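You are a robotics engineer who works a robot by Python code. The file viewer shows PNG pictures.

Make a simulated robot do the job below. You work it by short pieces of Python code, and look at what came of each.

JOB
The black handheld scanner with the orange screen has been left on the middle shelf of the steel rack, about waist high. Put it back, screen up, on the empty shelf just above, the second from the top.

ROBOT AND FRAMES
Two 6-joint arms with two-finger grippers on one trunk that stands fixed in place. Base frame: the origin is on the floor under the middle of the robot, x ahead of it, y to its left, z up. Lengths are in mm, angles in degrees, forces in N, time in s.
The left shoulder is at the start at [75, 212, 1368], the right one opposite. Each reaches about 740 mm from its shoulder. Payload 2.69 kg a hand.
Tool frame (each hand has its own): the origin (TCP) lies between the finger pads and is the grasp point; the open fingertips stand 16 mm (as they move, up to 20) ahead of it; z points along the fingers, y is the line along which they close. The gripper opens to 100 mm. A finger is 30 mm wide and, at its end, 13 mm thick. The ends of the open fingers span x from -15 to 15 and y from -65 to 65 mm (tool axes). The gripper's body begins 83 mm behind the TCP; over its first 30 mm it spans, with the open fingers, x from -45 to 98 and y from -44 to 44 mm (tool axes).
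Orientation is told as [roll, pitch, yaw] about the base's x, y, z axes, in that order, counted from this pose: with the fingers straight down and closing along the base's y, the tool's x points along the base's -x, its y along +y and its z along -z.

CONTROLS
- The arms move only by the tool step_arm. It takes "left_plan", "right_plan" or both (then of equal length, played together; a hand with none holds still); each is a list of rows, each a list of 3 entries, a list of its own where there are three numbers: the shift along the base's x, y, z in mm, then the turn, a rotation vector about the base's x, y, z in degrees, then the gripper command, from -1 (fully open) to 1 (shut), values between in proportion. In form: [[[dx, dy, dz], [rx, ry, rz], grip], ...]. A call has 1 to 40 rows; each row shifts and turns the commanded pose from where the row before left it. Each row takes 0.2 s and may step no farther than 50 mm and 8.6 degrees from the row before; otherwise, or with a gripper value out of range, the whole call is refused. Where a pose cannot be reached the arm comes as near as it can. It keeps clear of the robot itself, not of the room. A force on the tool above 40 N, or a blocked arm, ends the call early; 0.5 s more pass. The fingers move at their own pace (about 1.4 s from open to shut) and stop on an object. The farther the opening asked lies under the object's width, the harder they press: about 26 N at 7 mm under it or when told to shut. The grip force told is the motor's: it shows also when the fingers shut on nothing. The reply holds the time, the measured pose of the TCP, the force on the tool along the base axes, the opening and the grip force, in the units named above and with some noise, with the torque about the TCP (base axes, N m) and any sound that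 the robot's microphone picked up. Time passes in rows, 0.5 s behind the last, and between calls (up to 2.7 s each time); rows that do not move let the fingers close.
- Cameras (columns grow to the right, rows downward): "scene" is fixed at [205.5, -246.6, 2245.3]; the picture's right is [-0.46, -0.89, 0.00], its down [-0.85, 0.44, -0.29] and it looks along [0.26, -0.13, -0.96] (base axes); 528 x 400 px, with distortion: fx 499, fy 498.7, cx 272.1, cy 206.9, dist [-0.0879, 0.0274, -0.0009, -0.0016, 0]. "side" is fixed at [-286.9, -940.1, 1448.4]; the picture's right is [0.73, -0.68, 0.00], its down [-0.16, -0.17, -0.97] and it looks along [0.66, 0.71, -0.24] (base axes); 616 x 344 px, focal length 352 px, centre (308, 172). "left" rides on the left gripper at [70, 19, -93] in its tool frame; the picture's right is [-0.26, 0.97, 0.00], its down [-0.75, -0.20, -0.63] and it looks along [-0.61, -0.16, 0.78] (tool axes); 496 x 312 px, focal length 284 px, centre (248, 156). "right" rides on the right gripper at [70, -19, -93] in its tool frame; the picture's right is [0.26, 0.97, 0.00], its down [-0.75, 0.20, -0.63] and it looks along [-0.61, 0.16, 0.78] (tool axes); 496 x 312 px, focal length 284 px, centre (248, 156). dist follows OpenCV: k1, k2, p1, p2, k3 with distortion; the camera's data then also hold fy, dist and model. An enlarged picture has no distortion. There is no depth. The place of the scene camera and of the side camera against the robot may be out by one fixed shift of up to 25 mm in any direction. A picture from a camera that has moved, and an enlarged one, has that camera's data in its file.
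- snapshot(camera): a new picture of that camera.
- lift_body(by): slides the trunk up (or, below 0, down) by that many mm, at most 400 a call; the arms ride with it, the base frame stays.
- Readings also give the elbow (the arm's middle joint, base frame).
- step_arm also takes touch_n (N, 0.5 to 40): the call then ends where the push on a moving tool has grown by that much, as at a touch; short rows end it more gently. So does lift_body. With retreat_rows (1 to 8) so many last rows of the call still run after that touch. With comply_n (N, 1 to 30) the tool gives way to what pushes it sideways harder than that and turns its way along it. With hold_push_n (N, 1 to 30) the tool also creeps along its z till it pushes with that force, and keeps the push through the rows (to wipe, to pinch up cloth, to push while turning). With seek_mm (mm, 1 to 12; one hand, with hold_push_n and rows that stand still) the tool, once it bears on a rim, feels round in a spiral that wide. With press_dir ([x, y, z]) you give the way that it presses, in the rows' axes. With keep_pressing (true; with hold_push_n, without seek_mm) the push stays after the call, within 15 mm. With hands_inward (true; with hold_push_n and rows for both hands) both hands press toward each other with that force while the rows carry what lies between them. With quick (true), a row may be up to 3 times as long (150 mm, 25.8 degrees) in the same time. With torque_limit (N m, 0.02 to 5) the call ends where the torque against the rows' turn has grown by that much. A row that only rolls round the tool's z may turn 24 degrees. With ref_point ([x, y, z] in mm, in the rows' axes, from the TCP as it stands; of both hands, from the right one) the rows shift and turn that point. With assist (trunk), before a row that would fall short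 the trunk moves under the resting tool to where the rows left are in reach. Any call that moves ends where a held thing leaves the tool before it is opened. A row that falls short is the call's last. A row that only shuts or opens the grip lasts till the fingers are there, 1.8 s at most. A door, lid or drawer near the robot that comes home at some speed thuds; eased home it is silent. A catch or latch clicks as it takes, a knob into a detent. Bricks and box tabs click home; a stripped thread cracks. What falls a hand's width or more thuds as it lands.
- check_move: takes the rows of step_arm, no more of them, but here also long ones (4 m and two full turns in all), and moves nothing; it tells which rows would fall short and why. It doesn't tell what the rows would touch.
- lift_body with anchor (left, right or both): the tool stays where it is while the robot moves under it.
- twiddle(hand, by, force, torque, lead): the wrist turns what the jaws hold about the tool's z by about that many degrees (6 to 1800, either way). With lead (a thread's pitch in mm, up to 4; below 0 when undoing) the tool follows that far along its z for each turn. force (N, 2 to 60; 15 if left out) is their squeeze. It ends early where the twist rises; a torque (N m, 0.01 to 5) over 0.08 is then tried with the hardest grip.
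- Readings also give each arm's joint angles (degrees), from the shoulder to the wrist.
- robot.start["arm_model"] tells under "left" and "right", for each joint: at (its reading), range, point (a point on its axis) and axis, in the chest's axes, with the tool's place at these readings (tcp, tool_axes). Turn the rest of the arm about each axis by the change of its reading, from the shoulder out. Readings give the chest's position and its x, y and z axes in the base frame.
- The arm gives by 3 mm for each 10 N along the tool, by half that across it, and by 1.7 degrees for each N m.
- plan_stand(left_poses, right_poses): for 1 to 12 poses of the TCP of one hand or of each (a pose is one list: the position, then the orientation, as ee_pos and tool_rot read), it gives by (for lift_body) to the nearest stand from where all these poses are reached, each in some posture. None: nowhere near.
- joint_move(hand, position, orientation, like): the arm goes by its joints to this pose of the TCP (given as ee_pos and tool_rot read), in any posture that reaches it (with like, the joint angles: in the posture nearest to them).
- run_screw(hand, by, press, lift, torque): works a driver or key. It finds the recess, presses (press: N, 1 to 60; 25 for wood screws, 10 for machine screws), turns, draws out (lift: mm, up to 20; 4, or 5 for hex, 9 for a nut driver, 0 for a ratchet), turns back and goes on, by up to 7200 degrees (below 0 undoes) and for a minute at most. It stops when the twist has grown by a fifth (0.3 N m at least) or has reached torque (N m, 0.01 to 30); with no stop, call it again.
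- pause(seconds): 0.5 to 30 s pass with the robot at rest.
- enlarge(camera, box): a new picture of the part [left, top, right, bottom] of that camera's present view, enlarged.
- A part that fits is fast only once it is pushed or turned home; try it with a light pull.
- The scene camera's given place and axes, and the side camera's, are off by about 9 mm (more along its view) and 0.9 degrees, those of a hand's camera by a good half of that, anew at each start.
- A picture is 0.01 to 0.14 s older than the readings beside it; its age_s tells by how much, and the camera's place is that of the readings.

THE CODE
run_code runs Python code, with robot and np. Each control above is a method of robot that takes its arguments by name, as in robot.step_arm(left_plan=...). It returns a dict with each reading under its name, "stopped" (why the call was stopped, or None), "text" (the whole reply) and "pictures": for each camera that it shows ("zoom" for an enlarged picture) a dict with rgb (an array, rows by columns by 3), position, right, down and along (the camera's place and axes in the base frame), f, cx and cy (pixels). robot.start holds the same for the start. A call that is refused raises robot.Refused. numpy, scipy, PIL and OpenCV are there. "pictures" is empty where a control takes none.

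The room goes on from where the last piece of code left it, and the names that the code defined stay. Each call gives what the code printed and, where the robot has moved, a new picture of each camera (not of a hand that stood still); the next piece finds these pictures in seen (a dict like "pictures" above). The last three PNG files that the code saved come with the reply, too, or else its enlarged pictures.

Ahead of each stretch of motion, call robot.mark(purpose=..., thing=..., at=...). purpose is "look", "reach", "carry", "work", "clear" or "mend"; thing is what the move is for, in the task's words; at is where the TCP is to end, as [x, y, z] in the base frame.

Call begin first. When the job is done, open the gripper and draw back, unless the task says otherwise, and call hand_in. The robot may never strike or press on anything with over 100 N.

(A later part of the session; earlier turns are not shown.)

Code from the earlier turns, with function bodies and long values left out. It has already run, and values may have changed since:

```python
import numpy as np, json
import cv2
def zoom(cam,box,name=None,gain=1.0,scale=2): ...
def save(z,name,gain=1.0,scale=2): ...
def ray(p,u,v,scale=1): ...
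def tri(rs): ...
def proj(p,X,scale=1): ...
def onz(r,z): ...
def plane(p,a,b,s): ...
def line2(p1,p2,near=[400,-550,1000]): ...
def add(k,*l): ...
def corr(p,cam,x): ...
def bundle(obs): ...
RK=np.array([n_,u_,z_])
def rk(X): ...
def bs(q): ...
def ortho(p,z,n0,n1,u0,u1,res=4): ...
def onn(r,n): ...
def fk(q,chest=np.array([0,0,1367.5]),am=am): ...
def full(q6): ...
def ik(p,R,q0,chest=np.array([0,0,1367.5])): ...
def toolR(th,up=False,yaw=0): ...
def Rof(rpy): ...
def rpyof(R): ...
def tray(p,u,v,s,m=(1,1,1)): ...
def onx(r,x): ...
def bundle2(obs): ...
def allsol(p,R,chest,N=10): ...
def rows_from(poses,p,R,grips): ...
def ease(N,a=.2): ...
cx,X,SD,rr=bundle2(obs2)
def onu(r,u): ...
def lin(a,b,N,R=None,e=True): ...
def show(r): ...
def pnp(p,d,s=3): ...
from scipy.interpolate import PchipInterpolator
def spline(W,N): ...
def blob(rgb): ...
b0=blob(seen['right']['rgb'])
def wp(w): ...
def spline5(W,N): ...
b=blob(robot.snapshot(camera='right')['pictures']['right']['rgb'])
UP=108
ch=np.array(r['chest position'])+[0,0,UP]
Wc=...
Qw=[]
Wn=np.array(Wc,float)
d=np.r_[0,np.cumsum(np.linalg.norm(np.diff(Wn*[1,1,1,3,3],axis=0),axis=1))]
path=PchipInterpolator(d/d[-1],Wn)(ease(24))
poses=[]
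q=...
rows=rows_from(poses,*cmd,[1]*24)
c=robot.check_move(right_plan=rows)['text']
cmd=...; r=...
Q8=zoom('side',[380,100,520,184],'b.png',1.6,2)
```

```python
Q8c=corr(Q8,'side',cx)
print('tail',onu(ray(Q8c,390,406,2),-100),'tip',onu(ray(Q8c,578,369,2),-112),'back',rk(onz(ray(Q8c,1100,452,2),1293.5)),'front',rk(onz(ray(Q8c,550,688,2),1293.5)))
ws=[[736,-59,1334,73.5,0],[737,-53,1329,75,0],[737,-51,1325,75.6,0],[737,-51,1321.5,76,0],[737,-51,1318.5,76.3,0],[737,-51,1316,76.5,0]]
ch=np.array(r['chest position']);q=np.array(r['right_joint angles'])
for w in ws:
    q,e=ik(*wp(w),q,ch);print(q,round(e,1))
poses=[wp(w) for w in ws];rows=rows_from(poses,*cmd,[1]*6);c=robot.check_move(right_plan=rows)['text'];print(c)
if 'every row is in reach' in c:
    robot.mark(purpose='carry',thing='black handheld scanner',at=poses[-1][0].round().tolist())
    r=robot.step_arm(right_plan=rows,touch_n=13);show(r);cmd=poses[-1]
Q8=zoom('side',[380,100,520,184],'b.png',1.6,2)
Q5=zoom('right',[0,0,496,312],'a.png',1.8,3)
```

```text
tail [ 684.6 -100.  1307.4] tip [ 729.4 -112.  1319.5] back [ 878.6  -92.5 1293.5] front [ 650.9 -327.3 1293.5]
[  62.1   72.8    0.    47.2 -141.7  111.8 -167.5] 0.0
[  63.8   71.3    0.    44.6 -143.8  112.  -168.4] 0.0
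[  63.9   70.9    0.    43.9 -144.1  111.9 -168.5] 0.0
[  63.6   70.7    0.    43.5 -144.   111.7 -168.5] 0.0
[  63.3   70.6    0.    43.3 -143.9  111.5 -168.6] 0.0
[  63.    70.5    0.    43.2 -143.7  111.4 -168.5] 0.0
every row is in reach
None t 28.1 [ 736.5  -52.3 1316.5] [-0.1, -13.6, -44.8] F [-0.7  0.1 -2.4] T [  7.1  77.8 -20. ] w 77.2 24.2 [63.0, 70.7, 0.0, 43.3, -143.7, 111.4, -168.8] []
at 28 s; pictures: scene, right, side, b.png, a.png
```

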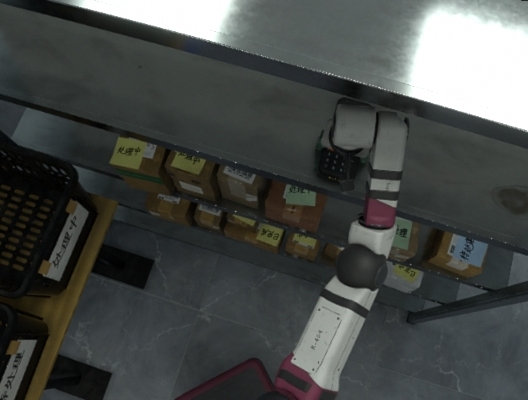

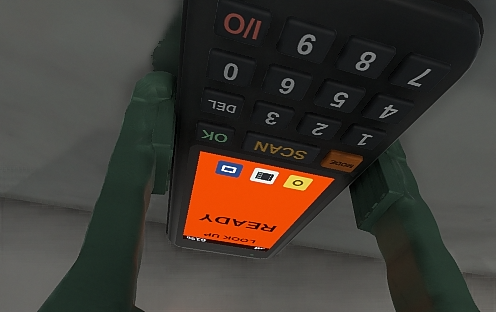

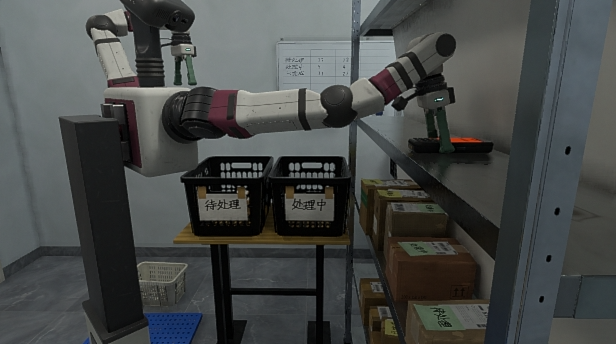

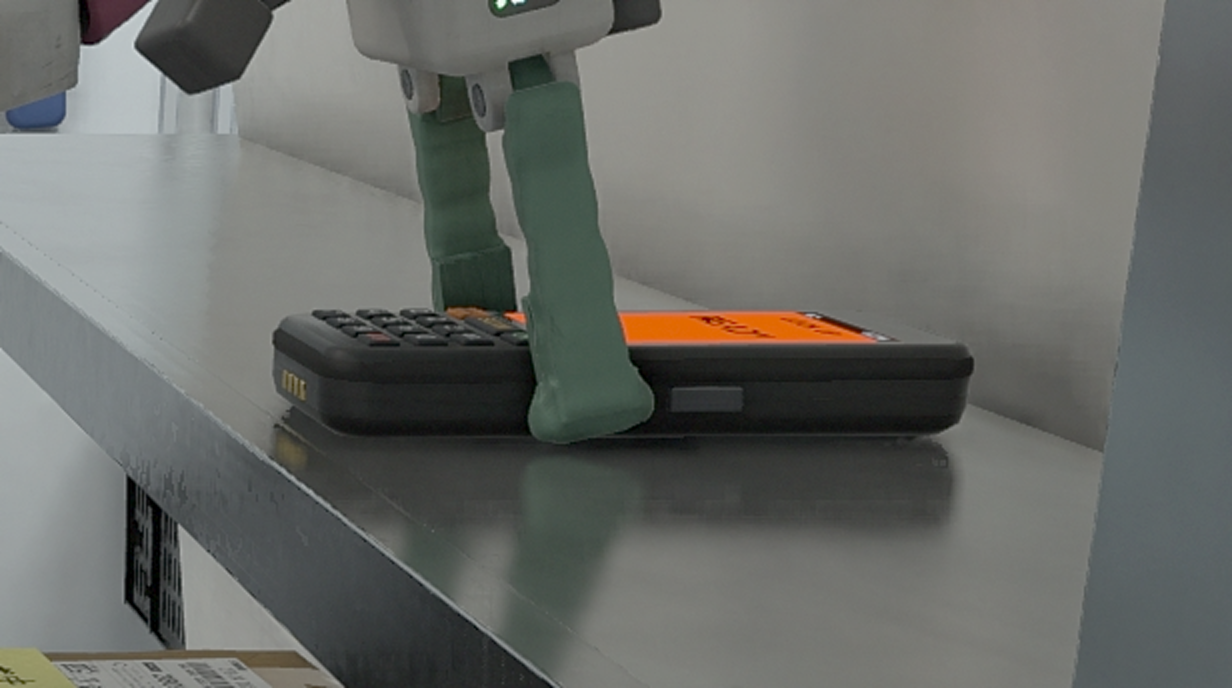

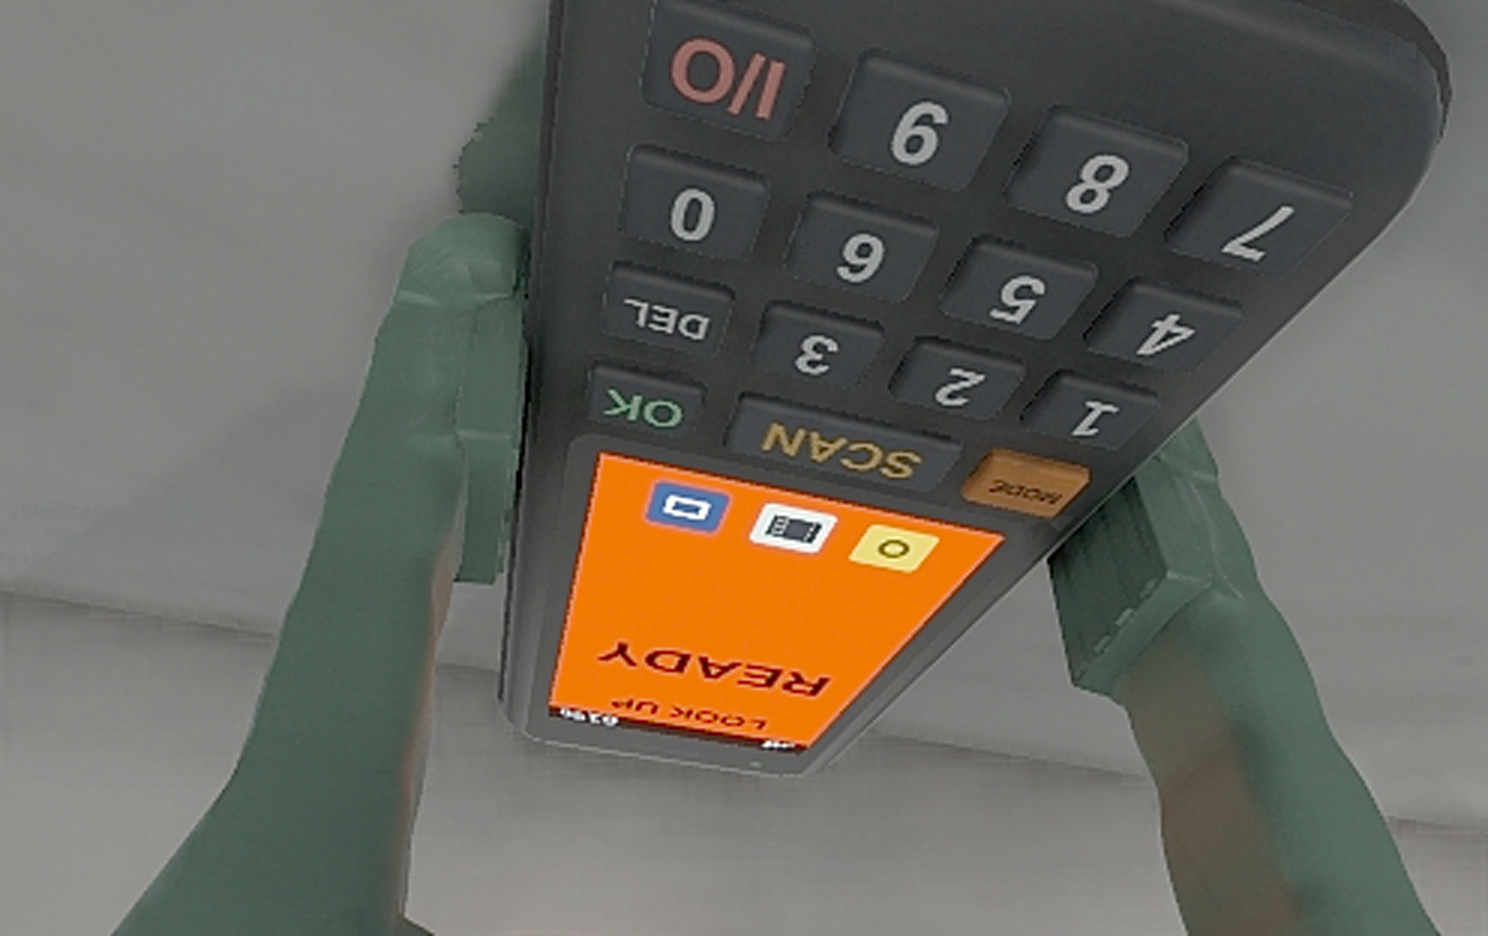

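```python
down=[wp([737,-51,1314.9,76.5,0])]
path=spline5([[737,-51,1314.9,76.5,0],[705,-52,1326,69,0],[640,-52,1335,64,0],[545,-32,1340,63,0]],10)
q=np.array(r['right_joint angles'])
for w in path:
    q,e=ik(*wp(w),q,ch);print(w,q,round(e,1))
poses=[wp(w) for w in path]
rows0=rows_from(down,*cmd,[1]);rows=[[[0,0,0],[0,0,0],-1]]+rows_from(poses,*down[0],[-1]*10)
c=robot.check_move(right_plan=rows0+rows)['text'];print(c)
if 'every row is in reach' in c:
    r=robot.step_arm(right_plan=rows0);show(r);cmd=down[0]
    robot.mark(purpose='clear',thing='black handheld scanner',at=poses[-1][0].round().tolist())
    r=robot.step_arm(right_plan=rows[:1]);show(r)
    if r['right_grip_width']>95:
        r=robot.step_arm(right_plan=rows[1:]);show(r);cmd=poses[-1]
Q8=zoom('side',[380,100,520,184],'b.png',1.6,2)
Q9=zoom('scene',[250,80,490,290],'c.png',1.6,2)
```

```text
[ 731.   -51.3 1317.5   74.7    0. ] [  59.2   71.9    0.    49.3 -139.7  111.8 -165.1] 0.0
[ 715.2  -51.9 1323.3   70.7    0. ] [  52.2   75.5    0.    61.1 -131.8  111.7 -157.4] 0.0
[ 693.8  -52.  1328.2   67.7    0. ] [  45.9   79.6    0.    71.6 -124.2  111.  -149.5] 0.0
[ 669.9  -52.  1331.9   65.5    0. ] [  40.4   84.2    0.    80.8 -117.   109.3 -141.8] 0.0
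[ 645.2  -52.  1334.6   64.1    0. ] [  35.5   89.2    0.    88.4 -110.2  107.  -134.6] 0.0
[ 621.2  -50.9 1336.5   63.7    0. ] [  31.6   94.     0.    94.7 -104.1  104.4 -128.4] 0.0
[ 597.1  -47.  1338.1   63.3    0. ] [  29.2   97.9    0.   100.6  -99.4  102.6 -122.4] 0.0
[ 573.   -40.8 1339.4   63.1    0. ] [  29.5   99.5    0.   106.2  -96.7  103.3 -116.6] 0.0
[ 553.   -34.6 1339.9   63.     0. ] [  32.4   97.9    0.   110.8  -96.2  107.  -111.9] 0.0
[ 545.  -32. 1340.   63.    0.] [  34.1   96.6    0.   112.6  -96.2  109.2 -109.9] 0.0
every row is in reach
None t 28.8 [ 736.7  -51.5 1316.5] [-0.1, -13.5, -44.8] F [ 0.5 -0.1 -2.6] T [49.5 63.6  0. ] w 77.2 23.9 [63.1, 70.6, 0.0, 42.9, -143.9, 111.2, -168.9] []
None t 30.5 [ 736.8  -51.3 1316.5] [-0.1, -13.5, -44.8] F [-0.6 -0.4 -0.3] T [28.3 14.1 10. ] w 99.9 0.2 [63.4, 70.4, 0.0, 42.4, -144.2, 111.0, -169.2] []
None t 33.0 [ 544.1  -33.7 1341.8] [0.1, -27.0, -44.8] F [0.  0.7 0. ] T [ -7.1  21.2 -10. ] w 99.9 0.0 [31.9, 99.4, 0.0, 112.1, -94.4, 105.9, -110.6] []
at 33 s; pictures: scene, right, side, b.png, c.png
```

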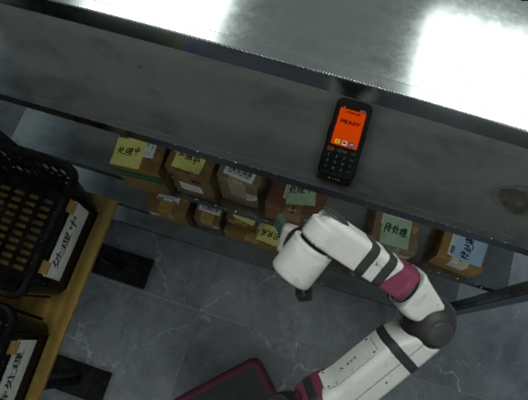

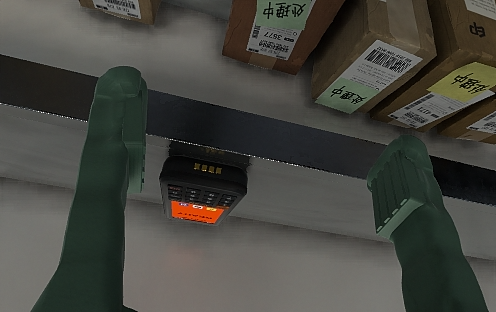

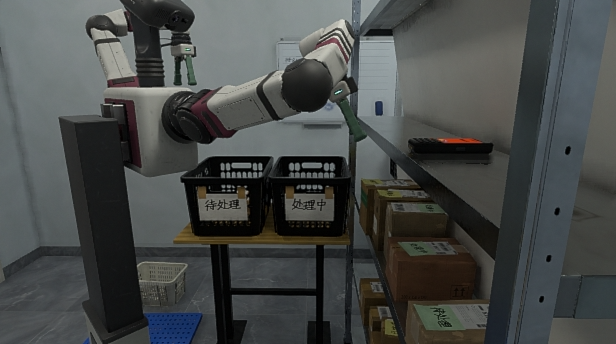

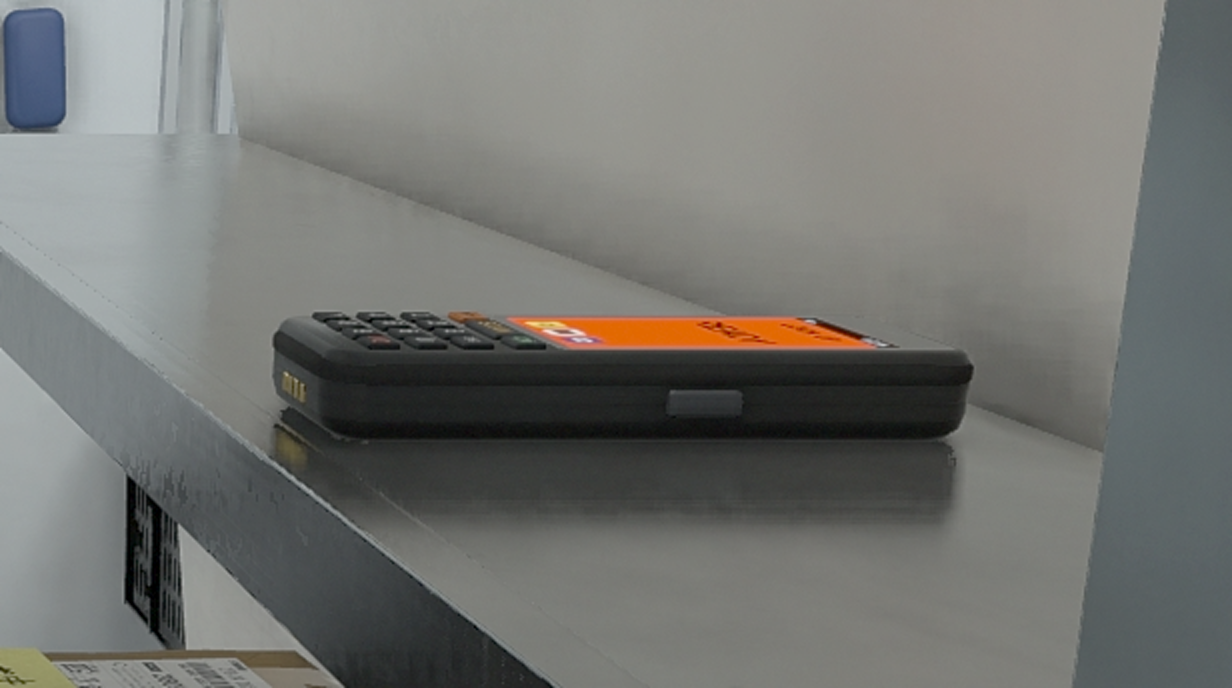

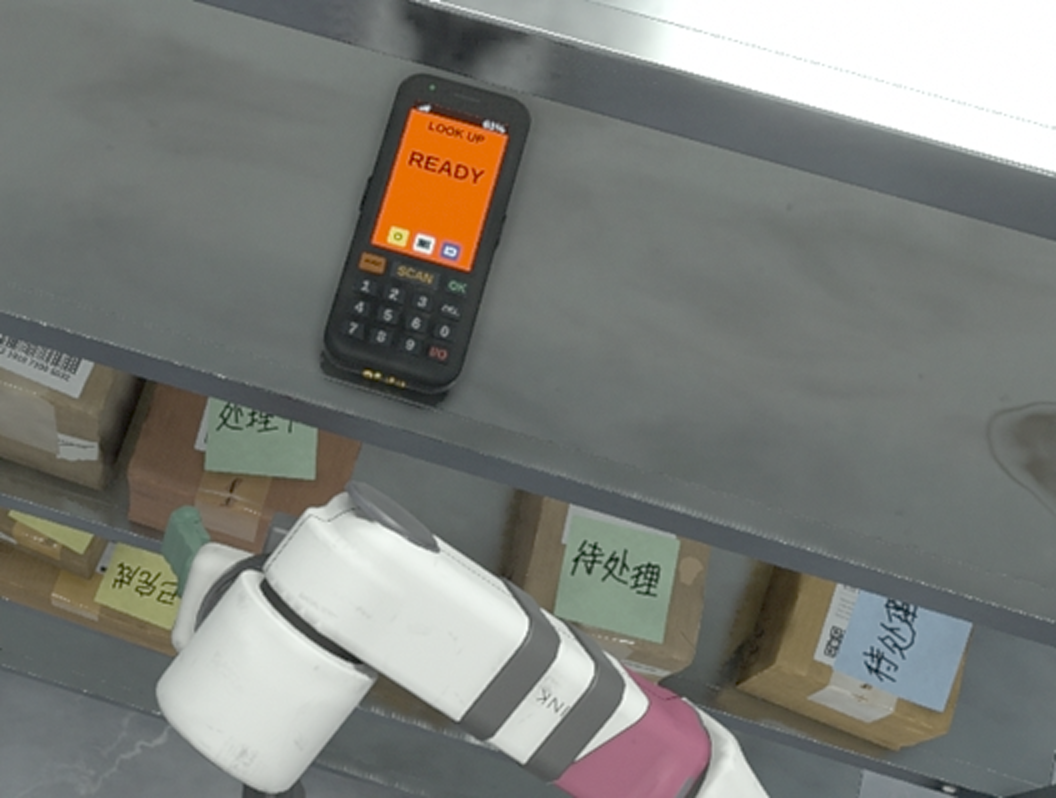

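Request:
hand_in()

```text
Handed in.
```

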